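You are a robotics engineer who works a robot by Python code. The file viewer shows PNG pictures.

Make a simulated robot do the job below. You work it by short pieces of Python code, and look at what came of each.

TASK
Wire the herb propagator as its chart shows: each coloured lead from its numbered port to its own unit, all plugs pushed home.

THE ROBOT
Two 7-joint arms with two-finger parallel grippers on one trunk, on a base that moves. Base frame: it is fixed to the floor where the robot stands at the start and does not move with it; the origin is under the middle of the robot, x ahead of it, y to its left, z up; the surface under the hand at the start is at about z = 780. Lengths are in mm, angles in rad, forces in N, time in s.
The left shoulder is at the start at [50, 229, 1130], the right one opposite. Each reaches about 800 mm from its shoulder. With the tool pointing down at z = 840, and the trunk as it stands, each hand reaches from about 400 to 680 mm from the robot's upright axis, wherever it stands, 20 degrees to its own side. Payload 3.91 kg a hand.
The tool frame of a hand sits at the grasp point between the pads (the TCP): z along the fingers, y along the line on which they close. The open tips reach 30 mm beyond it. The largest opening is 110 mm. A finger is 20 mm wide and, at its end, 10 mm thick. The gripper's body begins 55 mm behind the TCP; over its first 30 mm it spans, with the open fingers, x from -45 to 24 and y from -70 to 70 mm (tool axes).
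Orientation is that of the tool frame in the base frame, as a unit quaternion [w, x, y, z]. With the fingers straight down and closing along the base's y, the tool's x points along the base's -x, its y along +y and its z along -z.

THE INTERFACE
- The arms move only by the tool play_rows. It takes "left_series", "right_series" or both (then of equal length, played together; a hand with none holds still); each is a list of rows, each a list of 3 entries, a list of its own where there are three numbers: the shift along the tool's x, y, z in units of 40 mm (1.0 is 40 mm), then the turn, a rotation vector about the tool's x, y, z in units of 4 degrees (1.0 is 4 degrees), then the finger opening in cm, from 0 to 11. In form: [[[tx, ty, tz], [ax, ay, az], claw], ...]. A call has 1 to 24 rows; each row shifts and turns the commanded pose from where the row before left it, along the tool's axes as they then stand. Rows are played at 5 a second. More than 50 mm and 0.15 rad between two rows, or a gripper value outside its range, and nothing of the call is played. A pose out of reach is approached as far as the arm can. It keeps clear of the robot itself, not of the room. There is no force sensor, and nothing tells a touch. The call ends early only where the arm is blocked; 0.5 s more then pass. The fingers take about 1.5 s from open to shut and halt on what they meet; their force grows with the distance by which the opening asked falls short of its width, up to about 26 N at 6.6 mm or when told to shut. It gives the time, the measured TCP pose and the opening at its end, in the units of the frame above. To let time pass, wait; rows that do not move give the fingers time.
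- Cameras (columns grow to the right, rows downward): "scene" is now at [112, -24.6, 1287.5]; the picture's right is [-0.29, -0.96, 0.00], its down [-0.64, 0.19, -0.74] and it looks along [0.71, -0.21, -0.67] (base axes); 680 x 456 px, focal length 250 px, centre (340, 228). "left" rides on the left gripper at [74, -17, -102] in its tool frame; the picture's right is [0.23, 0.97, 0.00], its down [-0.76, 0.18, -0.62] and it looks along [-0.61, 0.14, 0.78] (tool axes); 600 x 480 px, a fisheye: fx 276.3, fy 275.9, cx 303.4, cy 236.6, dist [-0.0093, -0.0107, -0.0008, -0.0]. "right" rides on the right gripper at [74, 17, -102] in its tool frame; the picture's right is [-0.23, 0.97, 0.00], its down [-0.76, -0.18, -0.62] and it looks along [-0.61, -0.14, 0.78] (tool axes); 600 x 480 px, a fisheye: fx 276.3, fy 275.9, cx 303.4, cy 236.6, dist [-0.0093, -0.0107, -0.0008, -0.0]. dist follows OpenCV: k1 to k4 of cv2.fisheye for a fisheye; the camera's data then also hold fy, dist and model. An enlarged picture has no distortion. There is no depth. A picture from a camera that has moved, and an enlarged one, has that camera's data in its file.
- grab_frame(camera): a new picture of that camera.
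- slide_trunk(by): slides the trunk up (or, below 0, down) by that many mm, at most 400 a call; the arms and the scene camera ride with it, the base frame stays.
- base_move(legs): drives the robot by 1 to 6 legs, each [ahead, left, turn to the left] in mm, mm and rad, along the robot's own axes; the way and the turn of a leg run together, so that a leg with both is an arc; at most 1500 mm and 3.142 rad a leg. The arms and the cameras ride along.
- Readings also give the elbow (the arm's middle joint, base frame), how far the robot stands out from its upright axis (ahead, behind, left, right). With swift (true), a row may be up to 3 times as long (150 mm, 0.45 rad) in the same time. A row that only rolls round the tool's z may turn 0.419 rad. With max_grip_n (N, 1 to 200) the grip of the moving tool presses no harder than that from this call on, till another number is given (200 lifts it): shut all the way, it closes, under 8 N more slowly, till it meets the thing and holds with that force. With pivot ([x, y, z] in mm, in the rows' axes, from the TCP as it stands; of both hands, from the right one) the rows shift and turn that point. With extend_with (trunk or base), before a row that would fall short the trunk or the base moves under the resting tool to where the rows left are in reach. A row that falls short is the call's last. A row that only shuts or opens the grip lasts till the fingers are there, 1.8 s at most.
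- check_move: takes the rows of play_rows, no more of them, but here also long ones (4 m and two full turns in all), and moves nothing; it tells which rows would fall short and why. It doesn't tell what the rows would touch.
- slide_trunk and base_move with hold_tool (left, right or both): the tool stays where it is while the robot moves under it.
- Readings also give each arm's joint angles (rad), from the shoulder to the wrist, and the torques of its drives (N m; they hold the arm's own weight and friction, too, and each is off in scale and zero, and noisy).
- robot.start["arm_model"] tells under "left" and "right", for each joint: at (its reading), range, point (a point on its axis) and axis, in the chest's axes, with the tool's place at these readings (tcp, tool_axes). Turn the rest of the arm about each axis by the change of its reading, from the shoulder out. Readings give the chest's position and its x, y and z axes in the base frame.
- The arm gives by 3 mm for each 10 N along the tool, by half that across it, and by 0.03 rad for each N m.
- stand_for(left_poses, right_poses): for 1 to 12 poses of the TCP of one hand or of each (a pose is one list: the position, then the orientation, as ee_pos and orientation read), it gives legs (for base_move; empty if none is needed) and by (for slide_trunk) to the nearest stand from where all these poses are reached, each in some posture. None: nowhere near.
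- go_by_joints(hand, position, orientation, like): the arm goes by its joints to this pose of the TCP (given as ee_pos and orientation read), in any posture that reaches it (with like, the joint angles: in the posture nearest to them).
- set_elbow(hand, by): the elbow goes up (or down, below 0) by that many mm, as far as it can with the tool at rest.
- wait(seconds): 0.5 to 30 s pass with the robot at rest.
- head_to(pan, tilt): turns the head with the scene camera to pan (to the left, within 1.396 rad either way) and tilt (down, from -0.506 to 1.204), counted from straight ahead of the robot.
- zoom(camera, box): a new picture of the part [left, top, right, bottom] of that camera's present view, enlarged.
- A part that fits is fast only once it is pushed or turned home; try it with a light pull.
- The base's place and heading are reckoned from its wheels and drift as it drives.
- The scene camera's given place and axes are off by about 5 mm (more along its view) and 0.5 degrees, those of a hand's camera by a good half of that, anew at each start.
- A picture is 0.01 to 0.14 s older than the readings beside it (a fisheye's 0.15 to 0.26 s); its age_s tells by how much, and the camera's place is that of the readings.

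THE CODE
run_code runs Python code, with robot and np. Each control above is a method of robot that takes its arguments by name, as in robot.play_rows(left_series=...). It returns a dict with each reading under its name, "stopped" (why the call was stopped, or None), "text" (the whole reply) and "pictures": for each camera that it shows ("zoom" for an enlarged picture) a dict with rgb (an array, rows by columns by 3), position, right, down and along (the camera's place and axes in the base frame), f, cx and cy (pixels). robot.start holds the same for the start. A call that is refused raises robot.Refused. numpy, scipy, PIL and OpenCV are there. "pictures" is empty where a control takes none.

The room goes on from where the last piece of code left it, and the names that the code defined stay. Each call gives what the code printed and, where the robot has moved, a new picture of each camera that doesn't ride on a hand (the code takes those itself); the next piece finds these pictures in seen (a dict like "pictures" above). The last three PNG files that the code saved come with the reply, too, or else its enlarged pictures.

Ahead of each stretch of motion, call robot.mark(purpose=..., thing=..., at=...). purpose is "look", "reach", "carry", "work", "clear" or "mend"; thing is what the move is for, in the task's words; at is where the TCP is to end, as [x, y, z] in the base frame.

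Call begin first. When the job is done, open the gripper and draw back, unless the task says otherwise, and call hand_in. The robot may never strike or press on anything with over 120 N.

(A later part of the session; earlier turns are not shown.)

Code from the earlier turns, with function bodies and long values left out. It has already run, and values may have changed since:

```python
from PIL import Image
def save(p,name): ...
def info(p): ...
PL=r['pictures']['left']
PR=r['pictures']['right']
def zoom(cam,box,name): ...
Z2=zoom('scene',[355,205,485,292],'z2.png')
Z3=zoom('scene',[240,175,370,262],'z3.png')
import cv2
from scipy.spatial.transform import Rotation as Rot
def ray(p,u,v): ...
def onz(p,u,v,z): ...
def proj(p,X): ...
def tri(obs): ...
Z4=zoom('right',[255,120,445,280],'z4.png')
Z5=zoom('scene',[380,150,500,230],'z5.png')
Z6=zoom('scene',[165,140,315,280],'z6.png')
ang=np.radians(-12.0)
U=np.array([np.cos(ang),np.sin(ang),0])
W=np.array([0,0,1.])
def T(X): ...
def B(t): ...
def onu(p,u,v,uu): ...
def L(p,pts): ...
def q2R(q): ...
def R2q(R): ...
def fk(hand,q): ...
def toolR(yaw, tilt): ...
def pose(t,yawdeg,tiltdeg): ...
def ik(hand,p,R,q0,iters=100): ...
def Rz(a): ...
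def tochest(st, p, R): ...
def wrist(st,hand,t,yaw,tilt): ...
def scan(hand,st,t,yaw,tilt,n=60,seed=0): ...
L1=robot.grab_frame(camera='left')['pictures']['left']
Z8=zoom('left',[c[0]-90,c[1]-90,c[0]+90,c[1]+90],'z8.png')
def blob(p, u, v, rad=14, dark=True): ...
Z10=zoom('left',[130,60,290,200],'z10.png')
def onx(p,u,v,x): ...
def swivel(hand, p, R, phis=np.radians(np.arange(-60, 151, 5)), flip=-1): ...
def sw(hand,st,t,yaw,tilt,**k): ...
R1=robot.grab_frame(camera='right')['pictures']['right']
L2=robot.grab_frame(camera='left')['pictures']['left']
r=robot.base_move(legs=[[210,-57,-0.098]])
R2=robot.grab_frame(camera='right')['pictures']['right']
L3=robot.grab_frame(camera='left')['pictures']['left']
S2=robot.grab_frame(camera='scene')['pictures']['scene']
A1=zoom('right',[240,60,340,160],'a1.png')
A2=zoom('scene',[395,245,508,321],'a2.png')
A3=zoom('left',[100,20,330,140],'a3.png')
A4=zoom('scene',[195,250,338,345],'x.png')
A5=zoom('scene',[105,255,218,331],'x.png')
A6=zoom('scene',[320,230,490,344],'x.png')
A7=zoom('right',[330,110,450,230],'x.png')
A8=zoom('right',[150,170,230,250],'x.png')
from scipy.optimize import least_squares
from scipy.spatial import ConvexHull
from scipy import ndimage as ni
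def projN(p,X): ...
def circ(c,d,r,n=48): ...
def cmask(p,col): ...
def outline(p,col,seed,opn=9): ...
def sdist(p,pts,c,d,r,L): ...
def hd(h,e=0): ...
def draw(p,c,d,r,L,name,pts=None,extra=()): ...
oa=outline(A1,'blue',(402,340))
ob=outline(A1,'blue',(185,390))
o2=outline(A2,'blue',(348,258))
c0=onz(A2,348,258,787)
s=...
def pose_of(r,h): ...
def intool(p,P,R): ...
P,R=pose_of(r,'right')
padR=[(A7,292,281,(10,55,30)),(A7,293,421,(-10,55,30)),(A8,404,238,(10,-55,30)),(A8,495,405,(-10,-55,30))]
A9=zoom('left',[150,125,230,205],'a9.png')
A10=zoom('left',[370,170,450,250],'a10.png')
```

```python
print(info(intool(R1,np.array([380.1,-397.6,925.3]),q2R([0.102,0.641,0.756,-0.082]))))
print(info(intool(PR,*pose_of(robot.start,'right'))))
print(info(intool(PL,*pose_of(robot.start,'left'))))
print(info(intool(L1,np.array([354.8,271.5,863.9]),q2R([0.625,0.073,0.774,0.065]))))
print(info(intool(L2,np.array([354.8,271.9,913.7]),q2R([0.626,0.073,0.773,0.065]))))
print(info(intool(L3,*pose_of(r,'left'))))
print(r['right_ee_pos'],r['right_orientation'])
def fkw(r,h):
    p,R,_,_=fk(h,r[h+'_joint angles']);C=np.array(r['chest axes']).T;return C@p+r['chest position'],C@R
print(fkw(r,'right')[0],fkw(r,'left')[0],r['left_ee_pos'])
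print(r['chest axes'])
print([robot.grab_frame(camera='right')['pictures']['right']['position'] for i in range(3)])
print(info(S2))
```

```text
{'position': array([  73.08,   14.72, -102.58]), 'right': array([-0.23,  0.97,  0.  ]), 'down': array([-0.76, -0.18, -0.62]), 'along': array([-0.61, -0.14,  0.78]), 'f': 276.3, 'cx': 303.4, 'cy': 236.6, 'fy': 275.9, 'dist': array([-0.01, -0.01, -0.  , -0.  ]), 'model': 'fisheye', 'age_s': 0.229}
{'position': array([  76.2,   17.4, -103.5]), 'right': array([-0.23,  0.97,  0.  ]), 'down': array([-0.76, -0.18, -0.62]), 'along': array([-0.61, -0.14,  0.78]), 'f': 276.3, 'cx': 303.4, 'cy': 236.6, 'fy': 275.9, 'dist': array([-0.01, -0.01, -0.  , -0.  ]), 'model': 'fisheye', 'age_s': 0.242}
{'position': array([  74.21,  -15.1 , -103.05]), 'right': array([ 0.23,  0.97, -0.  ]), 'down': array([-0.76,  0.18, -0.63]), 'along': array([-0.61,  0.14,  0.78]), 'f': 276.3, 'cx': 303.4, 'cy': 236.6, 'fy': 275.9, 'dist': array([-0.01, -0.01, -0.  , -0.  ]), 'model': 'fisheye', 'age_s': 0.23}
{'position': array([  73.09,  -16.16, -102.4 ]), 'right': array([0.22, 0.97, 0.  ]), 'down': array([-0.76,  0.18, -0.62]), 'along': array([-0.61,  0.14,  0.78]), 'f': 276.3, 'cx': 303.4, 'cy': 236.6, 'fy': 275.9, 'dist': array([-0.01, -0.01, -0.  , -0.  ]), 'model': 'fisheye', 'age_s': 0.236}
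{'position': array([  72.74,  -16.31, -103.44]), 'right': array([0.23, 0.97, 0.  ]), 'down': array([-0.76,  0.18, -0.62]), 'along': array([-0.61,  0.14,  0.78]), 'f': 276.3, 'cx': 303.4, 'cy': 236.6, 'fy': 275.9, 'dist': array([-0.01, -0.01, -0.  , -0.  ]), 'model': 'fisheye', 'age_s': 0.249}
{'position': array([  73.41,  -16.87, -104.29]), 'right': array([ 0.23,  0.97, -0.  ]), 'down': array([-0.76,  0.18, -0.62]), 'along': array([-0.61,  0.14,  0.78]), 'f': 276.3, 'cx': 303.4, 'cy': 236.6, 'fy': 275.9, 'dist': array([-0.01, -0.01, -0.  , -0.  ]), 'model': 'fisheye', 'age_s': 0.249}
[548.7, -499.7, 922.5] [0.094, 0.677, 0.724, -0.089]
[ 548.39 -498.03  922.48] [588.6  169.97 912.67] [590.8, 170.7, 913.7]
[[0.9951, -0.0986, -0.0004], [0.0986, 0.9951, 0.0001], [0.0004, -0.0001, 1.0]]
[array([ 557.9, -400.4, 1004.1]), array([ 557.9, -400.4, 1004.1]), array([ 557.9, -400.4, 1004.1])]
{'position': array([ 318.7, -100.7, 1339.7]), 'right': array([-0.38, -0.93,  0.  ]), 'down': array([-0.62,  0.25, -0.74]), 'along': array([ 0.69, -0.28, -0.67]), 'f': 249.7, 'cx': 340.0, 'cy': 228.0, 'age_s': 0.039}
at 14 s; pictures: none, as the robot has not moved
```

```python
from scipy.spatial.transform import Slerp
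from scipy.interpolate import CubicSpline, PchipInterpolator
def nomcam(h):
    s=1 if h=='right' else -1
    lst=[intool(PR,*pose_of(robot.start,'right')),intool(R2,*pose_of(r_st,'right')),intool(R1,np.zeros(3),q2R([0.102,0.641,0.756,-0.082]))] if h=='right' else [intool(PL,*pose_of(robot.start,'left')),intool(L3,*pose_of(r_st,'left')),intool(L2,np.zeros(3),q2R([0.626,0.073,0.773,0.065])),intool(L1,np.zeros(3),q2R([0.625,0.073,0.774,0.065]))]
    M=Rot.from_matrix([np.c_[c['right'],c['down'],c['along']] for c in lst]).mean().as_matrix()
    return M
r_st=r
CAM={h:[np.array([74,16.5*(1 if h=='right' else -1),-103.]),nomcam(h)] for h in ('left','right')}
def tc(p,h):
    q=dict(p);q['position']=CAM[h][0].copy();M=CAM[h][1];q['right'],q['down'],q['along']=M[:,0],M[:,1],M[:,2];return q
def wc(p,h,P,R):
    q=tc(p,h);q['position']=P+R@q['position']
    for k in ('right','down','along'): q[k]=R@q[k]
    return q
padL=[(A9,424,267,(10,-55,30)),(A9,426,466,(-10,-55,30)),(A10,235,222,(10,55,30)),(A10,141,397,(-10,55,30))]
def calib(h,pads,gap=0.5):
    def f(x):
        CAM[h][0]=x[:3];return np.concatenate([(proj(tc(p,h),np.array(X)+[0,np.sign(X[1])*gap,0])-[u,v])*276/p['f'] for p,u,v,X in pads])
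    s=least_squares(f,CAM[h][0]);f(s.x);print(h,s.x,s.fun)
calib('right',padR);calib('left',padL)
CMD={'right':[np.array([548.6,-499.0,923.3]),q2R(r['right_orientation'])],'left':[np.array([590.2,170.5,913.7]),q2R(r['left_orientation'])]}
CLAW={'right':11.,'left':11.}
def rows_for(h,poses,claws):
    P,R=CMD[h];rows=[]
    for (p,Rn),c in zip(poses,claws):
        rows.append([(R.T@(p-P)/40).tolist(),(Rot.from_matrix(R.T@Rn).as_rotvec()/np.radians(4)).tolist(),float(c)]);P,R=p,Rn
    return rows
def path(h,wps,vmax=40,wmax=0.13,n=None,start=None):
    # wps: list of (P,R); smooth curve through them, eased at both ends
    P0,R0=start or CMD[h];Ps=np.array([P0]+[w[0] for w in wps]);Rs=Rot.from_matrix([R0]+[w[1] for w in wps])
    seg=np.array([max(np.linalg.norm(Ps[i+1]-Ps[i])/vmax,(Rs[i].inv()*Rs[i+1]).magnitude()/wmax,1e-3) for i in range(len(wps))])
    t=np.r_[0,np.cumsum(seg)]
    fp=PchipInterpolator(t,Ps) if len(wps)>1 else (lambda s:Ps[0]+(Ps[1]-Ps[0])*s/t[-1]);fr=Slerp(t,Rs)
    N=n or int(np.ceil(t[-1]))+1
    while True:
        w=np.ones(N)
        if N>=2:w[0]=0.55;w[-1]=0.45
        if N>=6:w[1]=0.9;w[-2]=0.8
        s=np.clip(np.cumsum(w)/w.sum()*t[-1],0,t[-1])
        out=[(np.array(fp(x)),fr(x).as_matrix()) for x in s]
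        PP=np.array([P0]+[o[0] for o in out]);RR=Rot.from_matrix([R0]+[o[1] for o in out])
        if np.linalg.norm(np.diff(PP,axis=0),axis=1).max()<min(49,vmax*1.2) and (RR[:-1].inv()*RR[1:]).magnitude().max()<0.148: return out
        N+=1
LAST={}
def report(r,h):
    P,R=pose_of(r,h);print(h,'t',r['time_s'],'stopped',r['stopped'],'TCP(T)',T(P),'err',T(P-CMD[h][0]),'rot',np.degrees(Rot.from_matrix(CMD[h][1].T@R).as_rotvec()),'open',r[h+'_opening'],'elbow',T(np.array(r[h+'_elbow'])),'q',r[h+'_joint angles'],'tq',r[h+'_joint torques'],'chest z',r['chest position'][2])
def play(h,poses,claw=None,check=False,**kw):
    if claw is None: claw=CLAW[h]
    claws=[claw]*len(poses) if np.isscalar(claw) else claw
    rows=rows_for(h,poses,claws)
    if check:
        print(len(rows),robot.check_move(**{h+'_series':rows})['text']);return
    r=robot.play_rows(**{h+'_series':rows},**kw)
    CMD[h]=[poses[-1][0].copy(),poses[-1][1].copy()];CLAW[h]=claws[-1];LAST['r']=r;report(r,h);return r
def grasp_pose(c,head,tilt,clear=1.0,back=2.0,rad=6.5):
    # c: centre of the lying plug; head: heading of its pin (base, rad)
    R=toolR(head,np.radians(tilt));th=np.radians(tilt)
    tip=c-hd(head)*back+W*(-rad+clear+10*np.sin(th))
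    return tip-30*R[:,2],R
def fit_lying(p,col,seed,z,head,fix=None):
    o=outline(p,col,seed);c0=onz(p,*seed,z)
    s=least_squares(lambda x:sdist(p,o,np.array([x[0],x[1],z]),hd(x[2]),x[3],x[4]),[c0[0],c0[1],head,6.5,27],loss='soft_l1')
    c=np.r_[s.x[:2],z];print('plug',T(c),'head',round(np.degrees(s.x[2]-ang),2),'r,L',s.x[3:],'res',round(np.median(np.abs(s.fun)),2));return c,s.x[2],o
A1w=wc(A1,'right',*CMD['right'])
c,hh,oA1=fit_lying(A1w,'blue',(402,340),786.5,np.radians(-86))
Pg,Rg=grasp_pose(c,hh,15)
pre=Pg+W*35
pp=path('right',[(pre,Rg)],vmax=20,n=7)
play('right',pp,claw=3.0,check=True)
robot.mark(purpose='reach',thing='blue lead, far plug',at=Pg.tolist())
r=play('right',pp,claw=3.0)
R3=robot.grab_frame(camera='right')['pictures']['right'];save(R3,'r.png')
B1=zoom('right',[245,120,375,250],'b1.png')
```

```text
right [  71.     19.45 -101.74] [-0.16 -0.73 -0.18 -0.41 -0.02  0.28  0.4   1.03]
left [ 68.85 -16.52 -99.56] [ 0.07 -0.37  0.1   0.23  0.16 -0.38 -0.37  0.6 ]
plug [ 656.36 -384.23  786.5 ] head -73.43 r,L [ 6.42 26.78] res 0.29
7 every row is in reach
right t 16.2 stopped None TCP(T) [ 654.95 -375.84  849.3 ] err [ 1.38 -0.97  1.73] rot [0.29 0.21 0.19] open 30.1 elbow [ 409.14 -514.17 1085.1 ] q [0.63, 1.192, -0.939, 1.899, 0.96, -1.543, 2.046] tq [7.22, 6.3, 7.42, 1.43, -0.12, 0.06, -0.13] chest z 1181.3
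at 16 s; pictures: scene, r.png, b1.png
```

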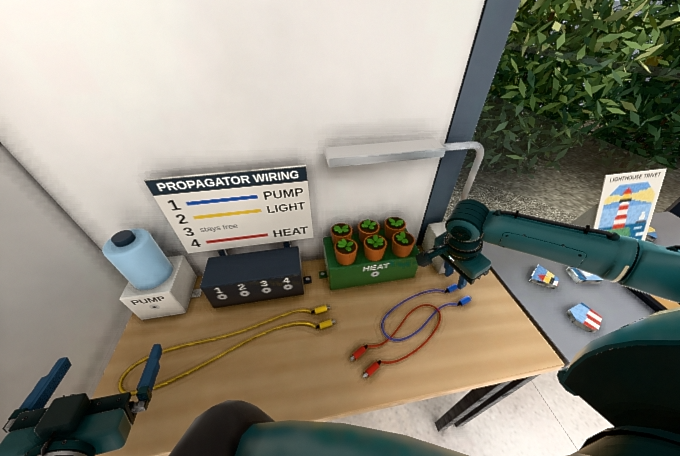

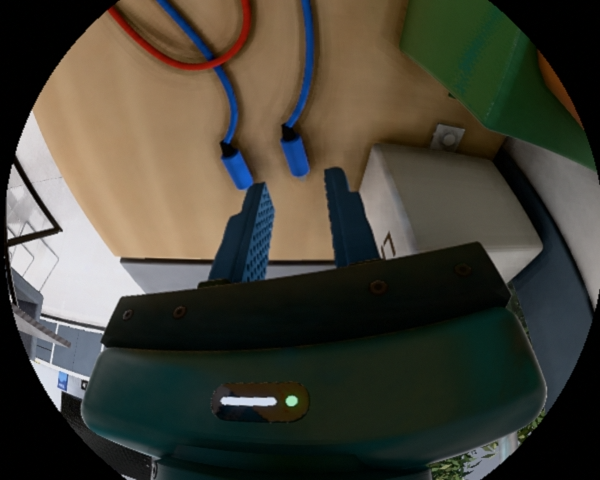

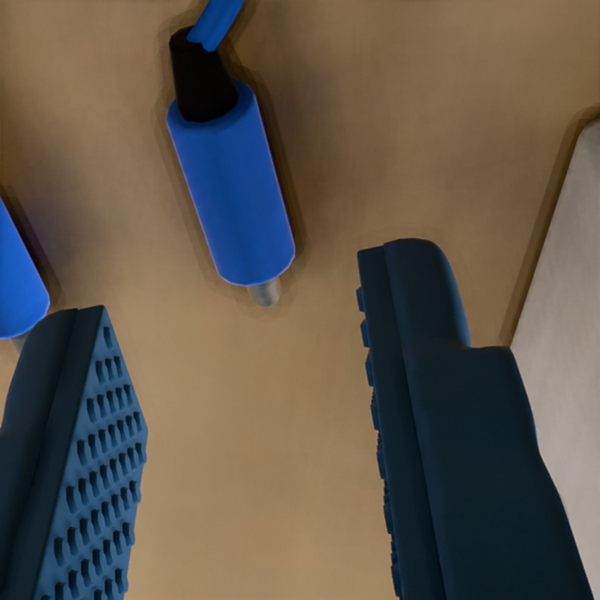

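```python
padR2=padR+[(B1,104,306,(10,-15.05,30)),(B1,148,431,(-10,-15.05,30)),(B1,358,251,(10,15.05,30))]
M0=CAM['right'][1].copy()
def calib2(h,pads,M0):
    def f(x):
        CAM[h][0]=x[:3];CAM[h][1]=Rot.from_rotvec(x[5:8]/100).as_matrix()@M0
        return np.r_[np.concatenate([(proj(tc(p,h),np.array(X)+[np.sign(X[0])*x[4],np.sign(X[1])*x[3],0])-[u,v])*276/p['f']/0.3 for p,u,v,X in pads]),x[5:8]/0.5,(x[3]-0.8)/0.5,x[4]/0.3]
    s=least_squares(f,np.r_[CAM[h][0],0.5,0,0,0,0]);f(s.x);print(h,s.x,s.fun);return s.x
xx=calib2('right',padR2,M0)
C1=[np.array([548.6,-499.0,923.3]),q2R(r_st['right_orientation'])]
Pm,Rm=pose_of(r,'right')
def camT(p,h):
    # tool pose implied by the picture's own camera data
    M=np.c_[p['right'],p['down'],p['along']]@nomcam(h).T;M=Rot.from_matrix(M).as_matrix()
    return p['position']-M@np.array([74,16.3*(1 if h=='right' else -1),-103.2]),M
print(T(camT(B1,'right')[0]),T(Pm),T(CMD['right'][0]));print(T(camT(A1,'right')[0]),T(C1[0]))
oB1=outline(B1,'blue',(232,190))
for nm,(Pa,Ra),(Pb,Rb) in (('cmd',C1,CMD['right']),('read',pose_of(r_st,'right'),(Pm,Rm)),('cam',camT(A1,'right'),camT(B1,'right'))):
    a=wc(A1,'right',Pa,Ra);b=wc(B1,'right',Pb,Rb)
    f=lambda x:np.r_[sdist(a,oA1,x[:3],hd(x[3]),x[4],x[5]),sdist(b,oB1,x[:3],hd(x[3]),x[4],x[5])]
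    s=least_squares(f,np.r_[c,hh,6.5,27],loss='soft_l1');print(nm,T(s.x[:3]),np.degrees(s.x[3]-ang),s.x[4:],np.median(np.abs(s.fun)),'in tool',Rb.T@(s.x[:3]-Pb))
    # scale only
    f=lambda x:np.r_[sdist(a,oA1,np.r_[x[6:8],x[2]],hd(x[3]),x[4],x[5]),sdist(b,oB1,x[:3],hd(x[3]),x[4],x[5])]
    s=least_squares(f,np.r_[c,hh,6.5,27,c[:2]],loss='soft_l1');print('  scale only',T(s.x[:3]),s.x[4:6],T(np.r_[s.x[6:8],0]))
for z in (783,785,787,789): fit_lying(wc(B1,'right',Pm,Rm),'blue',(232,190),z,hh)
```

```text
right [  71.81   19.42 -103.12    1.1    -0.15    0.17   -0.04   -0.55] [ 0.57  0.47 -0.31 -1.56  0.44 -0.46  0.02 -0.02 -0.35 -0.9   0.09  1.92 -0.47  0.6   0.35 -0.08 -1.1   0.59 -0.5 ]
[ 654.74 -374.17  848.67] [ 654.95 -375.84  849.3 ] [ 653.57 -374.87  847.57]
[ 640.03 -374.36  923.31] [ 640.36 -374.04  923.3 ]
cmd [ 656.03 -385.18  781.85] -72.74092105130632 [ 6.59 28.12] 1.199594385600676 in tool [ 6.79 -0.58 66.21]
  scale only [ 656.2  -390.68  773.85] [ 6.8  28.57] [ 657.36 -390.11    0.  ]
read [ 656.64 -386.08  782.79] -73.09870357631713 [ 6.51 27.25] 0.3456762503773234 in tool [ 7.02 -0.99 66.94]
  scale only [ 656.87 -388.42  779.75] [ 6.61 27.74] [ 656.9  -387.47    0.  ]
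cam [ 656.99 -388.92  776.45] -73.08236440354145 [ 6.74 28.25] 0.3489736994530972 in tool [ 4.3  -1.74 73.59]
  scale only [ 656.93 -388.88  776.41] [ 6.73 28.25] [ 657.06 -389.03    0.  ]
plug [ 656.64 -386.05  783.  ] head -73.02 r,L [ 6.44 27.23] res 0.3
plug [ 656.51 -384.59  785.  ] head -73.02 r,L [ 6.36 26.87] res 0.3
plug [ 656.38 -383.13  787.  ] head -73.02 r,L [ 6.27 26.49] res 0.3
plug [ 656.25 -381.68  789.  ] head -73.02 r,L [ 6.18 26.12] res 0.3
at 16 s; pictures: none, as the robot has not moved
```

```python
import time
padL2=padL
ML0=CAM['left'][1].copy();MR0=M0
# views: name -> (camera, stance, pose group)
def bl(p,u,v,rad=7): return blob(p,u,v,rad)
pts0=dict(p1=[712,174,820],p2=[712,123,820],p3=[712,72,820],p4=[712,21,820],pump=[714,322,820],heat=[712,-200,820],light=[712,-435,820])
OB=[]
def add(p,cam,stn,grp,names,rad=6,man={}):
    for n in names:
        if n in man: u,v=man[n]
        else: u,v=proj(p,B(pts0[n]))
        OB.append((p,cam,stn,grp,n,np.array(bl(p,u,v,rad))))
add(Z3,'scene',0,'S0',['p1','p2','p3','p4'],9,dict(p1=(123,201),p2=(214,196),p3=(305,191),p4=(395,187)))
add(Z5,'scene',0,'S0',['heat','light'],9,dict(heat=(45,323),light=(471,302)))
add(Z6,'scene',0,'S0',['pump'],6,dict(pump=(249,247)))
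add(Z8,'left',0,'L1',['p1','p2','p3','p4','pump','heat'],5,dict(p1=(454,479),p2=(415,478),p3=(375,477),p4=(332,476),pump=(555,481),heat=(120,471)))
add(Z10,'left',0,'L1',['p1','p2','pump'],9,dict(p1=(216,313),p2=(123,311),pump=(461,318)))
add(Z4,'right',0,'R0',['heat','light'],6,dict(heat=(357,433),light=(45,435)))
add(A3,'left',1,'L3',['p1','p2','p3','pump'],11,dict(p1=(304,374),p2=(202,369),p3=(95,363),pump=(567,389)))
add(A4,'scene',1,'S2',['p1','p2','p3','p4'],7,dict(p1=(130,224),p2=(236,208),p3=(340,192),p4=(442,177)))
add(A2,'scene',1,'S2',['light'],9,dict(light=(392,97)))
OB.append((A7,'right',1,'R2','light',np.array([154.5,351.])))
save(A5,'a5.png');save(A6,'a6.png')
A11=zoom('left',[250,15,375,125],'a11.png');print(info(A11),info(A3))
```

```text
{'position': array([473.8, 179.1, 861.9]), 'right': array([ 0.08,  1.  , -0.03]), 'down': array([-0.44,  0.06,  0.89]), 'along': array([ 0.89, -0.06,  0.45]), 'f': 902.2, 'cx': 257.3, 'cy': 986.8, 'age_s': 0.236} {'position': array([473.4, 179.3, 861.8]), 'right': array([ 0.08,  1.  , -0.03]), 'down': array([-0.44,  0.06,  0.89]), 'along': array([ 0.89, -0.06,  0.45]), 'f': 400.7, 'cx': 549.7, 'cy': 666.6, 'age_s': 0.249}
at 16 s; pictures: a5.png, a6.png, a11.png
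```

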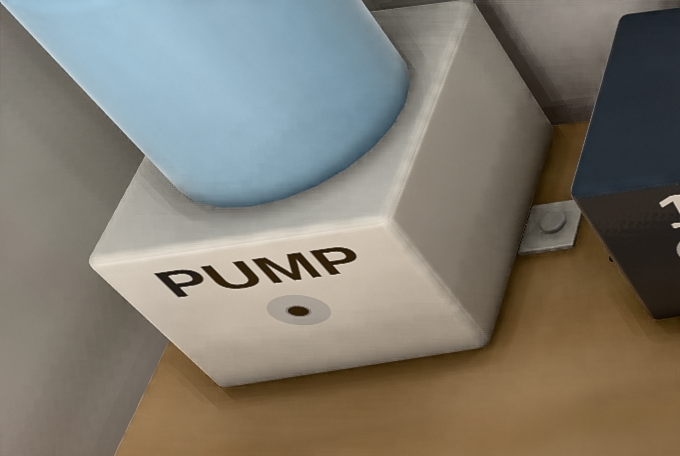

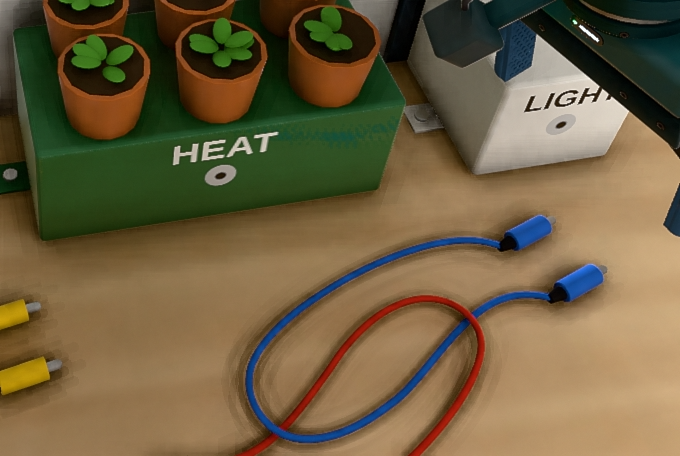

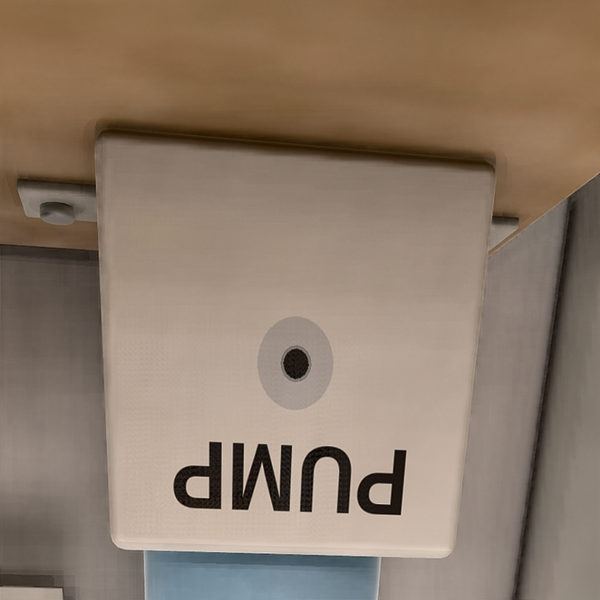

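```python
add(A5,'scene',1,'S2',['pump'],10,dict(pump=(298,311)))
add(A6,'scene',1,'S2',['heat'],6,dict(heat=(220,176)))
OB.append((A11,'left',1,'L3','pump',np.array([295.5,363.5])))
# left mount with the same pad gap as the right
def calib3(h,pads,M0,gap=1.1,dx=-0.15):
    def f(x):
        CAM[h][0]=x[:3];CAM[h][1]=Rot.from_rotvec(x[3:6]/100).as_matrix()@M0
        return np.r_[np.concatenate([(proj(tc(p,h),np.array(X)+[np.sign(X[0])*dx,np.sign(X[1])*gap,0])-[u,v])*276/p['f']/0.3 for p,u,v,X in pads]),x[3:6]/0.5]
    s=least_squares(f,np.r_[CAM[h][0],0,0,0]);f(s.x);print(h,s.x)
calib3('left',padL,ML0)
NOM={'left':ML0,'right':MR0}
def camT(p,h):
    M=Rot.from_matrix(np.c_[p['right'],p['down'],p['along']]@NOM[h].T).as_matrix()
    return p['position']-M@np.array([74,16.3*(1 if h=='right' else -1),-103.2]),M
def avgpose(*ps): return np.mean([p[0] for p in ps],0),Rot.from_matrix([p[1] for p in ps]).mean().as_matrix()
GP={'L1':avgpose(camT(Z8,'left'),(np.array([354.8,271.5,863.9]),q2R([0.625,0.073,0.774,0.065]))),
    'L3':avgpose(camT(A3,'left'),camT(A11,'left'),pose_of(r_st,'left'),pose_of(r,'left')),
    'R0':avgpose(camT(Z4,'right'),pose_of(robot.start,'right')),
    'R2':avgpose(camT(A1,'right'),pose_of(r_st,'right')),
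    'R3':avgpose(camT(B1,'right'),pose_of(r,'right'))}
groups=list(GP)
names=list(pts0)
oZ4=outline(Z4,'blue',(97,349),7);oZ2=outline(Z2,'blue',(520,101),11);oA2=outline(A2,'blue',(348,258),13)
PO=[(A1,'right',1,'R2',oA1[::8]),(B1,'right',1,'R3',oB1[::8]),(Z4,'right',0,'R0',oZ4[::6]),(Z2,'scene',0,'S0',oZ2[::6]),(A2,'scene',1,'S2',oA2[::6])]
EDG=[(A11,'left',1,'L3',(200,137)),(A11,'left',1,'L3',(400,153)),(Z10,'left',0,'L1',(455,239.5)),(A5,'scene',1,'S2',(350,366))]
def unpack(x):
    d={};i=0
    for k,n in (('scene',6),('left',6),('right',6),('st',3),('u0',1),('yaw',1),('zp',1),('zt',1),('v',7),('plug',5),('g',6*len(groups))):
        d[k]=x[i:i+n];i+=n
    return d
def view(p,cam,stn,grp,d):
    q=dict(p)
    if cam=='scene':
        M=np.c_[p['right'],p['down'],p['along']];pos=p['position']+M@d['scene'][:3];M=M@Rot.from_rotvec(d['scene'][3:]/100).as_matrix()
    else:
        P,R=GP[grp]
        if grp in groups:
            g=d['g'][6*groups.index(grp):][:6];P=P+g[:3];R=Rot.from_rotvec(g[3:]/100).as_matrix()@R
        pos=P+R@d[cam][:3];M=R@Rot.from_rotvec(d[cam][3:]/100).as_matrix()@NOM[cam]
    if stn==0:
        Rs=Rz(d['st'][2]/100);pos=Rs@pos+np.r_[d['st'][:2],0];M=Rs@M
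    q['position']=pos;q['right'],q['down'],q['along']=M.T;return q
def portX(d,n):
    v=d['v'][names.index(n)];return B([d['u0'][0]-v*d['yaw'][0]/100,v,d['zp'][0]])
def res(x):
    d=unpack(x);o=[]
    for p,cam,stn,grp,n,uv in OB: o.append((proj(view(p,cam,stn,grp,d),portX(d,n))-uv)/max(0.6,p['f']*0.0007))
    pl=d['plug']
    for p,cam,stn,grp,pts in PO: o.append(sdist(view(p,cam,stn,grp,d),pts,np.r_[pl[:2],d['zt'][0]+pl[3]],hd(pl[2]/100),pl[3],pl[4])/1.5)
    for p,cam,stn,grp,uv in EDG:
        X=T(onu(view(p,cam,stn,grp,d),*uv,d['u0'][0]-322*d['yaw'][0]/100+0.7));o.append([(X[2]-d['zt'][0])/(0.6 if cam=='left' else 2)])
    for h,pads in (('right',padR2),('left',padL)):
        for p,u,v,X in pads:
            q=dict(p);q['position']=d[h][:3];q['right'],q['down'],q['along']=(Rot.from_rotvec(d[h][3:]/100).as_matrix()@NOM[h]).T
            o.append((proj(q,np.array(X)+[-0.15*np.sign(X[0]),1.1*np.sign(X[1]),0])-[u,v])*276/p['f']/0.3)
        o.append(d[h][3:]/0.5)
    o+=[d['scene']/[5,5,8,.9,.9,.9],d['st']/[6,6,1],d['g']/np.tile([.8,.8,.8,.2,.2,.2],len(groups))]
    return np.concatenate(o)
x0=np.r_[np.zeros(6),CAM['left'][0],0,0,0,CAM['right'][0],0,0,0,0,0,0,712,0,820,776,[pts0[n][1] for n in names],c[:2],hh*100,6.5,27.5,np.zeros(6*len(groups))]
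s=least_squares(res,x0,loss='soft_l1',f_scale=1.5);D=unpack(s.x);sd=unpack(np.sqrt(np.diag(np.linalg.inv(s.jac.T@s.jac))))
for k in D: print(k,D[k],'+-',sd[k] if k!='g' else '')
print(np.sqrt(np.mean(s.fun**2)));print(s.fun[:2*len(OB)].reshape(-1,2).T)
print('plug',T(np.r_[D['plug'][:2],0]))
```

```text
left [  69.47  -16.83 -100.86   -0.12    0.03    0.04]
scene [ 3.75  0.42 17.45 -0.39  0.1   0.63] +- [2.1  1.6  0.87 0.22 0.25 0.2 ]
left [  70.45  -16.8  -100.35   -0.13   -0.71    0.09] +- [0.66 0.39 0.42 0.21 0.5  0.14]
right [  71.78   19.47 -103.12    0.18   -0.03   -0.49] +- [0.4  0.49 0.3  0.27 0.29 0.19]
st [ 2.83  3.11 -0.03] +- [0.76 1.24 0.16]
u0 [709.92] +- [0.91]
yaw [-0.74] +- [0.23]
zp [823.34] +- [1.28]
zt [778.94] +- [1.32]
v [ 172.92  122.81   72.78   22.62  318.45 -192.56 -423.39] +- [0.73 0.74 0.8  0.83 0.86 0.89 1.23]
plug [ 562.06 -512.43 -148.57    6.44   26.82] +- [0.58 0.94 0.5  0.06 0.27]
g [ 0.29 -0.29  0.93  0.28 -0.47 -0.06 -0.33  0.73 -1.43 -0.09  0.19  0.07  0.11 -0.12 -0.25  0.    0.01 -0.07  0.2   0.17 -0.29  0.01  0.02  0.02
 -0.27 -0.26  1.04 -0.03  0.01  0.02] +- 
0.48802568225866805
[[-0.05  0.08 -0.03  0.11 -0.42  0.18 -0.38  0.34  0.25  0.38  0.52 -0.13 -0.28 -0.18  0.26 -0.84 -0.46 -0.16  0.2  -0.04 -0.08  0.7   0.26  0.3
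   0.09  0.21  0.2   0.34 -0.33 -0.29 -0.2 ]
 [ 0.05 -0.07  0.09  0.07  0.15  0.28  0.24  0.02  0.   -0.06  0.07  0.6  -0.74 -0.05 -0.26  0.59  0.07 -0.42  0.5   0.18 -0.02  1.26 -0.19 -0.2
  -0.07 -0.04  0.41 -0.08 -0.43  0.44 -0.69]]
plug [ 656.32 -384.37    0.  ]
at 16 s; pictures: none, as the robot has not moved
```

```python
for h in ('left','right'):
    CAM[h][0]=D[h][:3].copy();CAM[h][1]=Rot.from_rotvec(D[h][3:]/100).as_matrix()@NOM[h]
def sc(p): return view(p,'scene',1,None,D)
PORT={n:portX(D,n) for n in names}
HEAD_IN=ang+D['yaw'][0]/100
print({n:T(PORT[n]) for n in PORT},np.degrees(HEAD_IN))
def rel(h,Pm,Rm,Pt,Rt): return CMD[h][0]+(Pt-Pm),Rt@Rm.T@CMD[h][1]
Pm,Rm=GP['R3'];Pm=Pm+[-.2,-.2,.6]
c,hh,_=fit_lying(wc(B1,'right',Pm,Rm),'blue',(232,190),Pm[2]-64.8,hh)
Pg,Rg=grasp_pose(c,hh,15);print(T(Pg),T(Pg-Pm))
tgt=rel('right',Pm,Rm,Pg,Rg)
pp=path('right',[tgt],vmax=12,n=5)
r=play('right',pp+[pp[-1]],claw=[3.0]*5+[3.0])
C0=zoom('right',[235,130,365,260],'c0.png')
```

```text
{'p1': array([711.2 , 172.92, 823.34]), 'p2': array([710.83, 122.81, 823.34]), 'p3': array([710.46,  72.78, 823.34]), 'p4': array([710.08,  22.62, 823.34]), 'pump': array([712.28, 318.45, 823.34]), 'heat': array([ 708.49, -192.56,  823.34]), 'light': array([ 706.77, -423.39,  823.34])} -12.425460178272465
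plug [ 656.32 -384.42  784.78] head -73.06 r,L [ 6.38 26.96] res 0.29
[ 653.48 -375.08  810.85] [ -1.22   0.17 -38.73]
right t 17.5 stopped None TCP(T) [ 652.43 -373.11  812.5 ] err [0.07 1.6  3.67] rot [-0.01 -0.06 -0.13] open 30.6 elbow [ 412.12 -507.   1073.5 ] q [0.572, 1.155, -0.972, 1.845, 0.885, -1.457, 2.044] tq [6.73, 5.36, 5.57, 1.35, 0.03, 0.34, -0.11] chest z 1181.5
at 18 s; pictures: scene, c0.png
```

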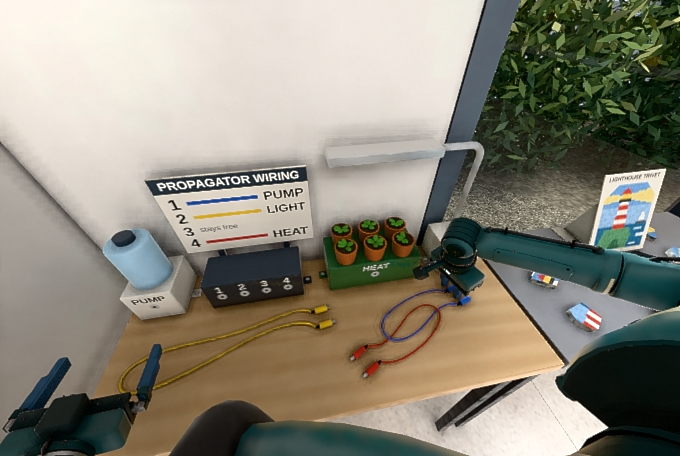

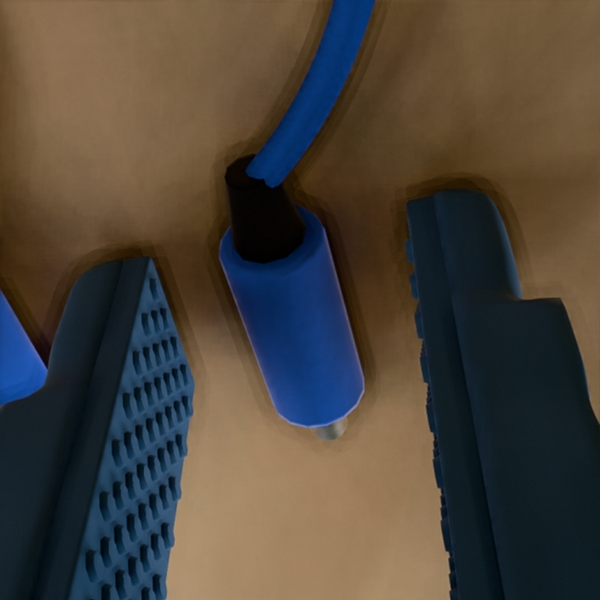

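```python
def fit_tool(p,h,col,seed,tilt=None,L=27.0,r=None,y=None,opn=25,name=None,cut=None):
    t=tc(p,h);o=outline(p,col,seed,opn)
    if cut is not None: o=o[cut(o)]
    o0,d0=ray(t,*seed);c0=o0+d0*(27-o0[2])/d0[2]
    def dirv(a,b): return np.array([-np.cos(a)*np.cos(b),np.sin(b),np.sin(a)*np.cos(b)])
    def f(x):
        return np.r_[sdist(t,o,x[:3],dirv(x[3],x[4]),x[5],x[6]),(x[6]-L)*100 if L else 0,(x[3]-np.radians(tilt))*5000 if tilt is not None else 0,(x[5]-r)*400 if r else 0]
    s=least_squares(f,np.r_[c0,np.radians(tilt or 15),0,6.45,27],loss='soft_l1',x_scale=[1,1,1,.05,.05,.2,.5]);x=s.x
    print('in tool',x[:3],'tilt',round(np.degrees(x[3]),2),'yaw',round(np.degrees(x[4]),2),'r,L',x[5:],'res',round(np.median(np.abs(s.fun)),2))
    if name: draw(t,x[:3],dirv(x[3],x[4]),x[5],x[6],name,o)
    return x[:3],dirv(x[3],x[4])
fit_tool(C0,'right','blue',(295,330),tilt=15,name='f.png')
fit_tool(C0,'right','blue',(295,330),tilt=None)
fit_tool(B1,'right','blue',(232,190),tilt=15)
fit_tool(A1,'right','blue',(402,340),tilt=15)
print(T(camT(C0,'right')[0]))
```

```text
in tool [-1.96 -0.28 27.78] tilt 15.0 yaw -0.43 r,L [ 6.18 27.  ] res 0.36
in tool [ 0.61  0.17 24.43] tilt 11.96 yaw 0.24 r,L [ 6. 27.] res 0.42
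in tool [23.54  3.31 29.5 ] tilt 15.0 yaw 0.82 r,L [ 4.97 27.  ] res 0.37
in tool [48.18 15.38 34.39] tilt 15.0 yaw 1.04 r,L [ 3.74 27.  ] res 0.34
[ 651.31 -374.65  811.38]
at 18 s; pictures: f.png
```

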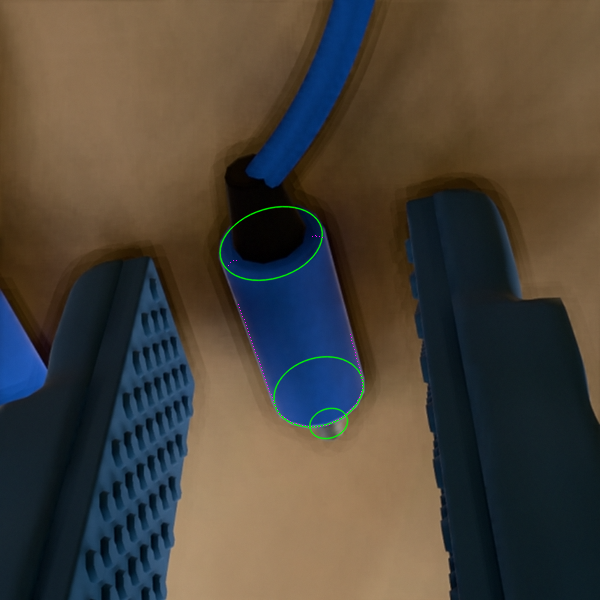

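```python
R4=robot.grab_frame(camera='right')['pictures']['right'];save(R4,'r.png')
C1z=zoom('scene',[395,225,508,316],'c1.png')
C2z=zoom('right',[340,120,560,340],'c2.png')
q=r['right_joint angles'];p,R,pts,axs=fk('right',q)
for nm,X in dict(tip=[10,0,30],tipnear=[10,-20,30],tipfar=[10,20,30],body=[-25,57,-55]).items():
    Xw=p+R@np.array(X);print(nm,[round(float(-np.cross(Xw-pts[i],[0,0,5.])@axs[i]/1000),2) for i in range(7)])
print(np.array([6.73,5.36,5.57,1.35,0.03,0.34,-0.11])-[7.22,6.3,7.42,1.43,-0.12,0.06,-0.13])
P4,R4r=avgpose(camT(C0,'right'),pose_of(r,'right'));GP['R4']=(P4,R4r)
oC0=outline(C0,'blue',(295,330),9)
for z in (780,783,785,787): 
    t=wc(C0,'right',P4,R4r);c0=onz(t,295,330,z)
    s=least_squares(lambda x:sdist(t,oC0,np.array([x[0],x[1],z]),hd(x[2]),x[3],x[4]),[c0[0],c0[1],hh,6.5,27],loss='soft_l1');print(z,T(np.r_[s.x[:2],z]),s.x[3:],np.median(np.abs(s.fun)))
print(T(P4))
```

```text
tip [-1.71, -0.71, -1.38, -0.51, 0.21, 0.11, -0.0]
tipnear [-1.61, -0.73, -1.28, -0.48, 0.17, 0.19, 0.03]
tipfar [-1.81, -0.7, -1.47, -0.55, 0.26, 0.02, -0.03]
body [-2.0, -0.71, -1.64, -0.58, 0.38, -0.11, -0.07]
[-0.49 -0.94 -1.85 -0.08  0.15  0.28  0.02]
780 [ 655.12 -388.36  780.  ] [ 6.52 28.38] 0.3611864379512042
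783 [ 654.75 -385.37  783.  ] [ 6.34 27.63] 0.36118686483496987
785 [ 654.51 -383.38  785.  ] [ 6.23 27.12] 0.3611867317705588
787 [ 654.27 -381.4   787.  ] [ 6.11 26.61] 0.3621204432540637
[ 651.87 -373.88  811.94]
at 18 s; pictures: r.png, c1.png, c2.png
```

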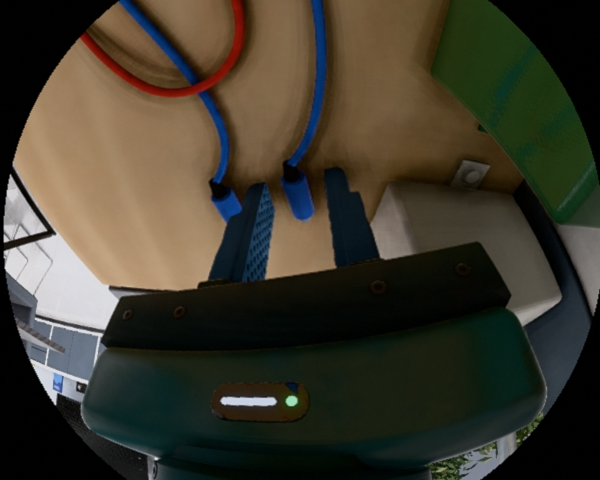

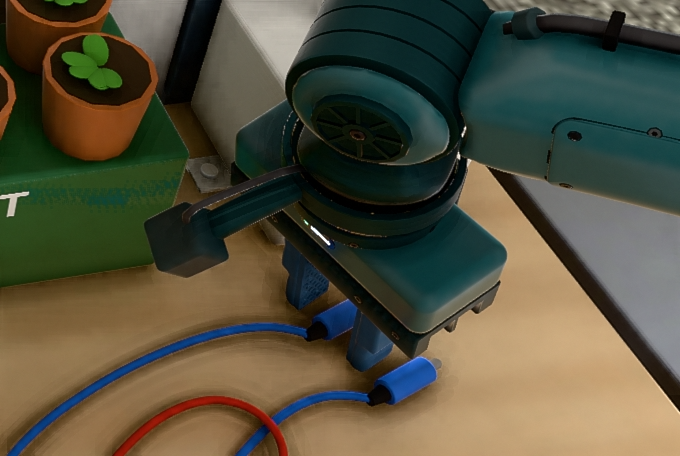

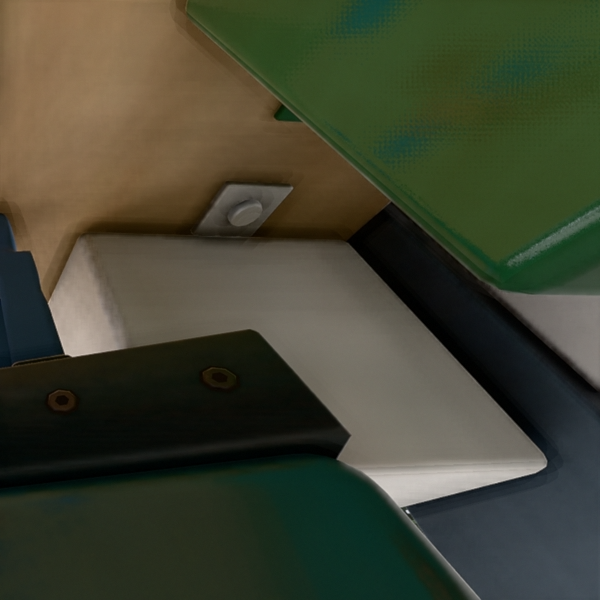

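```python
def play2(**hs):
    # hs: hand=(poses,claw)
    n=max(len(v[0]) for v in hs.values());kw={};fin={}
    for h,(poses,claw) in hs.items():
        poses=list(poses) or [tuple(CMD[h])];poses=poses+[poses[-1]]*(n-len(poses))
        claws=[claw]*n if np.isscalar(claw) else list(claw)+[claw[-1]]*(n-len(claw))
        kw[h+'_series']=rows_for(h,poses,claws);fin[h]=(poses[-1],claws[-1])
    r=robot.play_rows(**kw);LAST['r']=r
    for h,(p,c) in fin.items(): CMD[h]=[p[0].copy(),p[1].copy()];CLAW[h]=c;report(r,h)
    return r
def TP(t,yaw,tilt): return B(np.array(t,float)),toolR(ang+np.radians(yaw),np.radians(tilt))
up=(CMD['right'][0]+W*2.5,CMD['right'][1])
r=play('right',[up,up],claw=[3.0,0.0])
C3=zoom('right',[235,130,365,260],'c3.png')
carry=path('right',[(CMD['right'][0]+W*45-U*5,CMD['right'][1]),TP([632,-270,905],-60,15),TP([630,-60,925],-28,15),TP([635,130,940],-5,15)],vmax=36)
play('right',carry,check=True)
for t in ([640,173,1040],[640,173,1080],[660,173,850],[688,173,850]):
    play('right',[carry[-1],TP(t,-0.4,15)],check=True)
```

```text
right t 18.4 stopped None TCP(T) [ 652.58 -372.87  812.5 ] err [0.23 1.84 1.17] rot [ 0.16 -0.07 -0.08] open 11.6 elbow [ 406.18 -509.38 1070.8 ] q [0.572, 1.155, -0.97, 1.847, 0.887, -1.459, 2.044] tq [7.18, 6.74, 7.29, 1.76, -0.08, 0.06, -0.13] chest z 1181.3
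17 every row is in reach
2 every row is in reach
2 every row is in reach
2 every row is in reach
2 every row is in reach
at 18 s; pictures: scene, c3.png
```

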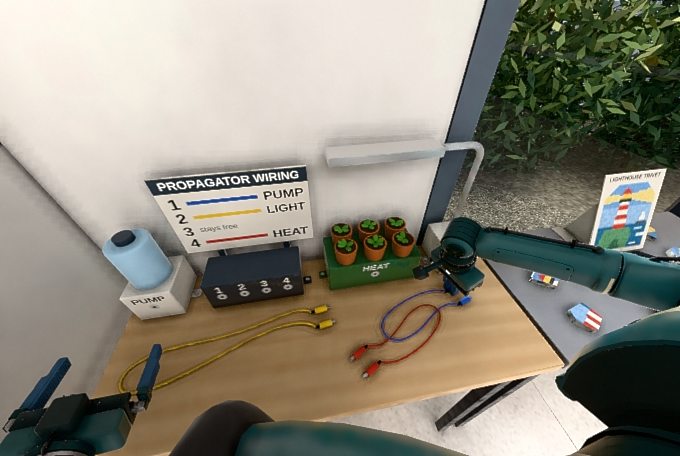

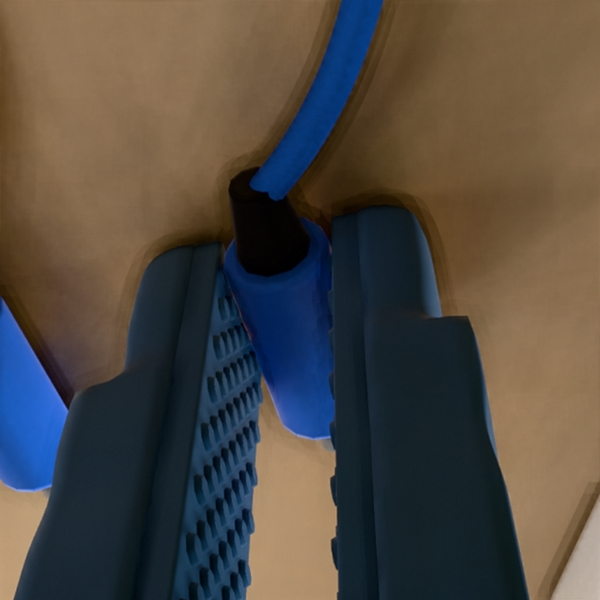

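```python
robot.mark(purpose='carry',thing='blue lead to port 1',at=(PORT['p1']-U*23+W*26).tolist())
r=play2(right=(carry,0.0),left=([],3.0))
E1=zoom('scene',[250,240,500,408],'e1.png')
E2=zoom('right',[235,130,365,260],'e2.png')
R5=robot.grab_frame(camera='right')['pictures']['right'];save(R5,'r.png')
```

```text
right t 22.3 stopped None TCP(T) [635.28 130.84 939.9 ] err [ 0.28  0.84 -0.1 ] rot [-0.17 -0.2   0.08] open 11.6 elbow [ 586.42 -164.06 1102.2 ] q [1.316, -0.08, -1.477, 1.466, 1.042, -1.688, 1.695] tq [11.08, -1.59, 8.21, 0.86, -0.15, 0.14, -0.12] chest z 1180.3
left t 22.3 stopped None TCP(T) [542.75 289.57 914.  ] err [0.9  0.09 0.3 ] rot [-0.01 -0.09 -0.  ] open 29.5 elbow [ 57.19 247.5  932.2 ] q [-0.696, 0.169, 0.099, 2.398, 0.0, -0.349, -0.002] tq [-0.64, 2.63, 0.58, 6.94, -0.11, 0.83, 0.09] chest z 1180.3
at 23 s; pictures: scene, e1.png, e2.png, r.png
```

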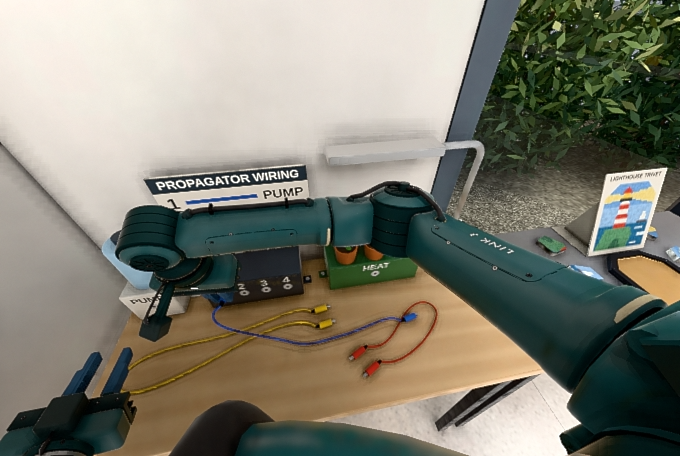

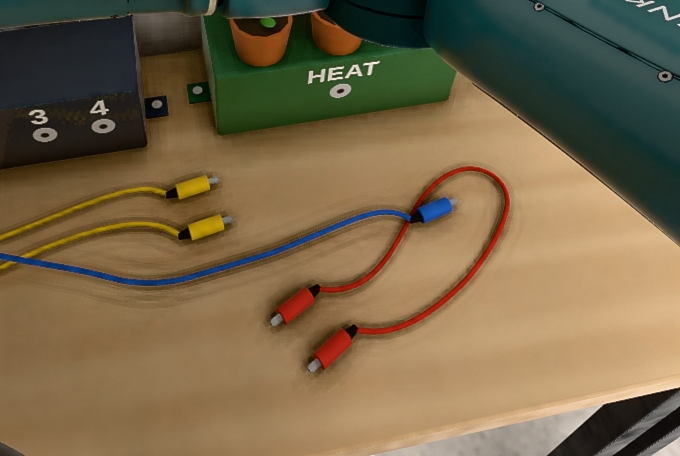

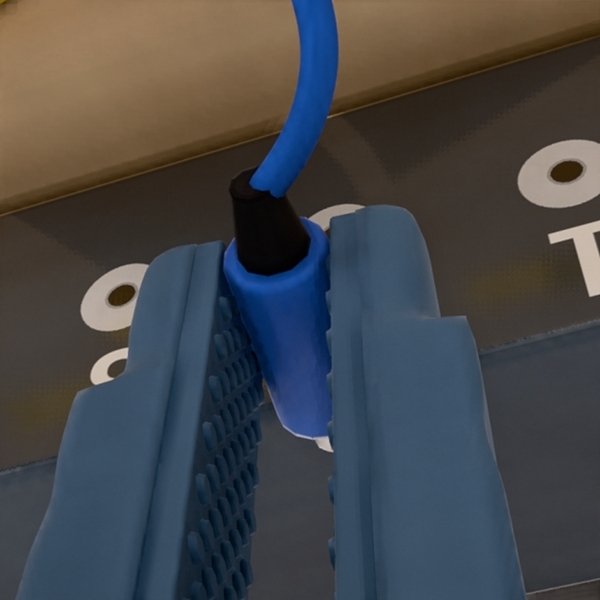

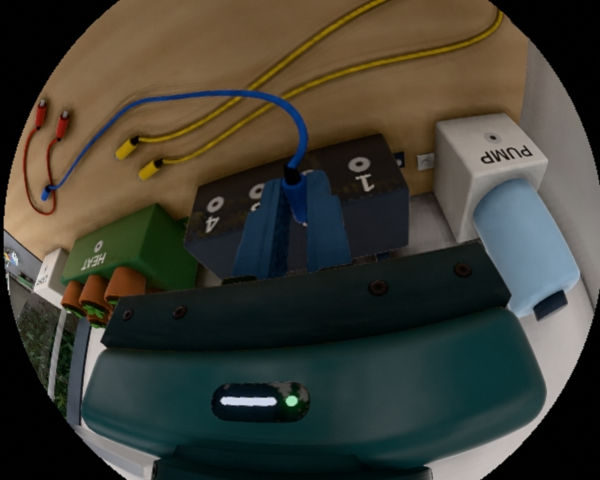

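```python
E1c=sc(E1)
print(T(onz(E1c,435,209,786)),T(onz(E1c,296,305,786)),T(onz(E1c,375,274,781)),T(onz(E1c,205,227,786)))
Pp,Rp=avgpose(camT(E2,'right'),pose_of(r,'right'));GP['R5']=(Pp,Rp)
E3=zoom('right',[325,130,395,200],'e3.png')
pp=path('right',[TP([660,173,1035],-0.4,15)],vmax=28)
r=play('right',pp)
E4=zoom('scene',[250,240,500,408],'e4.png')
R6=robot.grab_frame(camera='right')['pictures']['right'];save(R6,'r.png')
```

```text
[ 600.69 -247.98  786.  ] [ 546.06 -113.19  786.  ] [ 559.47 -181.47  781.  ] [620.88 -53.46 786.  ]
right t 24.1 stopped None TCP(T) [ 657.3   172.02 1037.2 ] err [-2.7  -0.98  2.2 ] rot [ 0.2  -0.28  0.09] open 11.6 elbow [ 580.49 -119.32 1163.1 ] q [1.489, -0.23, -1.349, 1.223, 1.14, -1.756, 1.496] tq [12.1, -0.64, 7.99, 1.22, -0.15, 0.05, -0.06] chest z 1184.2
at 24 s; pictures: scene, e3.png, e4.png, r.png
```

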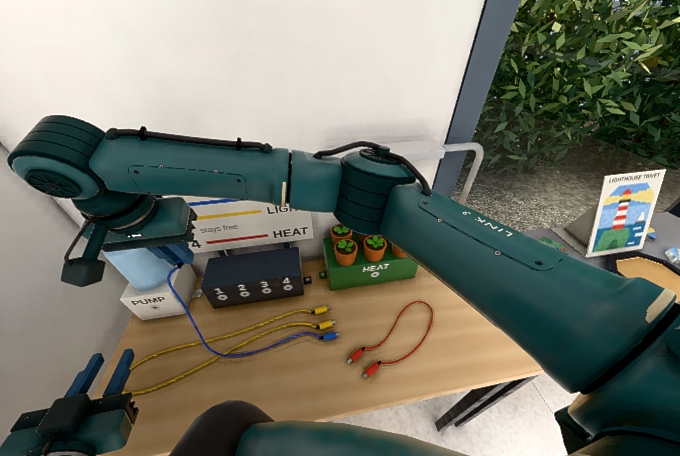

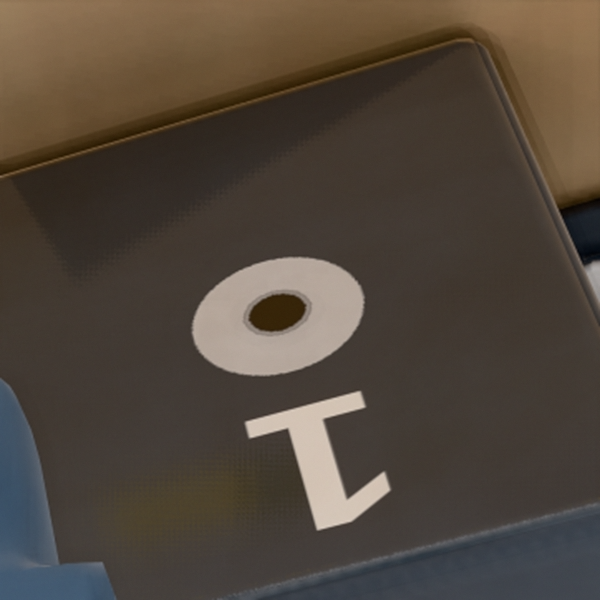

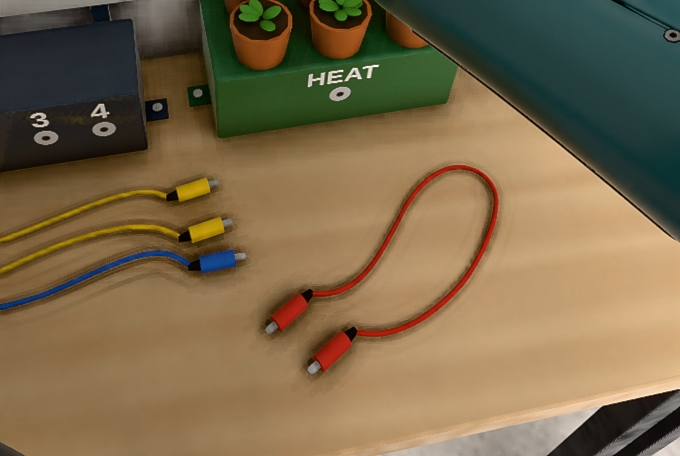

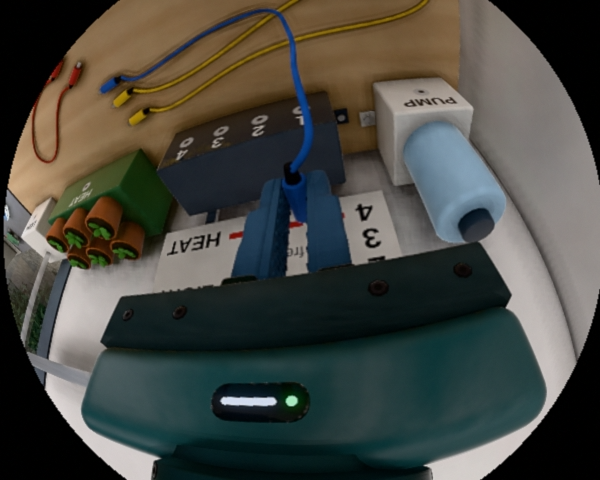

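```python
def edge_pts(p,seed,rmin,rmax,sign,n=120,minc=12,chan=None):
    # sub-pixel edge points along rays from seed; sign=-1: bright to dark going outward
    g=np.asarray(p['rgb']).astype(float);g=g.mean(2) if chan is None else chan(g)
    g=ni.gaussian_filter(g,1.0);out=[]
    for a in np.linspace(0,2*np.pi,n,endpoint=False):
        rr=np.arange(rmin,rmax,0.25);v=ni.map_coordinates(g,[seed[1]+rr*np.sin(a),seed[0]+rr*np.cos(a)],order=1,mode='nearest')
        dv=ni.gaussian_filter1d(v,3,order=1)*sign;i=np.argmax(dv)
        if dv[i]*20>minc and 2<i<len(rr)-3: out.append([seed[0]+rr[i]*np.cos(a),seed[1]+rr[i]*np.sin(a)])
    return np.array(out)
def ring_res(p,pts,c,nrm,rad):
    P=projN(p,circ(c,nrm,rad,96));h=ConvexHull(P);return (pts@h.equations[:,:2].T+h.equations[:,2]).max(1)
NIN=hd(HEAD_IN)
e3=wc(E3,'right',*GP['R5'])
eo=edge_pts(E3,(278,314),45,100,-1);ei=edge_pts(E3,(278,313),12,32,1)
def fit_ring_u(p,pts,c0,r0):
    a=np.cross(W,NIN)
    s=least_squares(lambda x:ring_res(p,pts,c0+a*x[0]+W*x[1],NIN,x[2]),[0,0,r0],loss='soft_l1',f_scale=0.5);c=c0+a*s.x[0]+W*s.x[1]
    print('ring',T(c),'r',round(s.x[2],3),'res',round(np.median(np.abs(s.fun)),2),len(pts));return c,s.x[2]
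fit_ring_u(e3,eo,PORT['p1'],10);fit_ring_u(e3,ei,PORT['p1'],3.3)
E5=zoom('left',[135,45,205,115],'e5.png')
lp=avgpose(GP['L3'],camT(E5,'left'));e5=wc(E5,'left',*lp);sd5=proj(e5,PORT['p1']);print(sd5)
fit_ring_u(e5,edge_pts(E5,sd5,45,130,-1),PORT['p1'],10)
PLUG={'right':(np.array([-2.8,0,26.4]),np.array([-np.cos(np.radians(15)),0,np.sin(np.radians(15))]))}
def ins_pose(h,port,gap,tilt=None):
    # tool pose with the plug's front face 'gap' before the port
    c,d=PLUG[h];tl=np.arctan2(d[2],-d[0]);R=toolR(HEAD_IN,tl)
    return port-NIN*(gap+13.5)-R@c,R
pre=ins_pose('right',PORT['p1'],20);print(T(pre[0]))
pp=path('right',[(pre[0]-NIN*15+W*25,pre[1]),pre],vmax=34);play('right',pp,check=True)
```

```text
ring [711.2  172.56 822.18] r 10.232 res 0.21 120
ring [711.2  172.68 821.73] r 3.296 res 0.19 120
[344.32 327.03]
ring [711.19 171.95 824.51] r 10.156 res 0.22 120
[668.16 173.24 848.11]
7 every row is in reach
at 24 s; pictures: scene, e5.png
```

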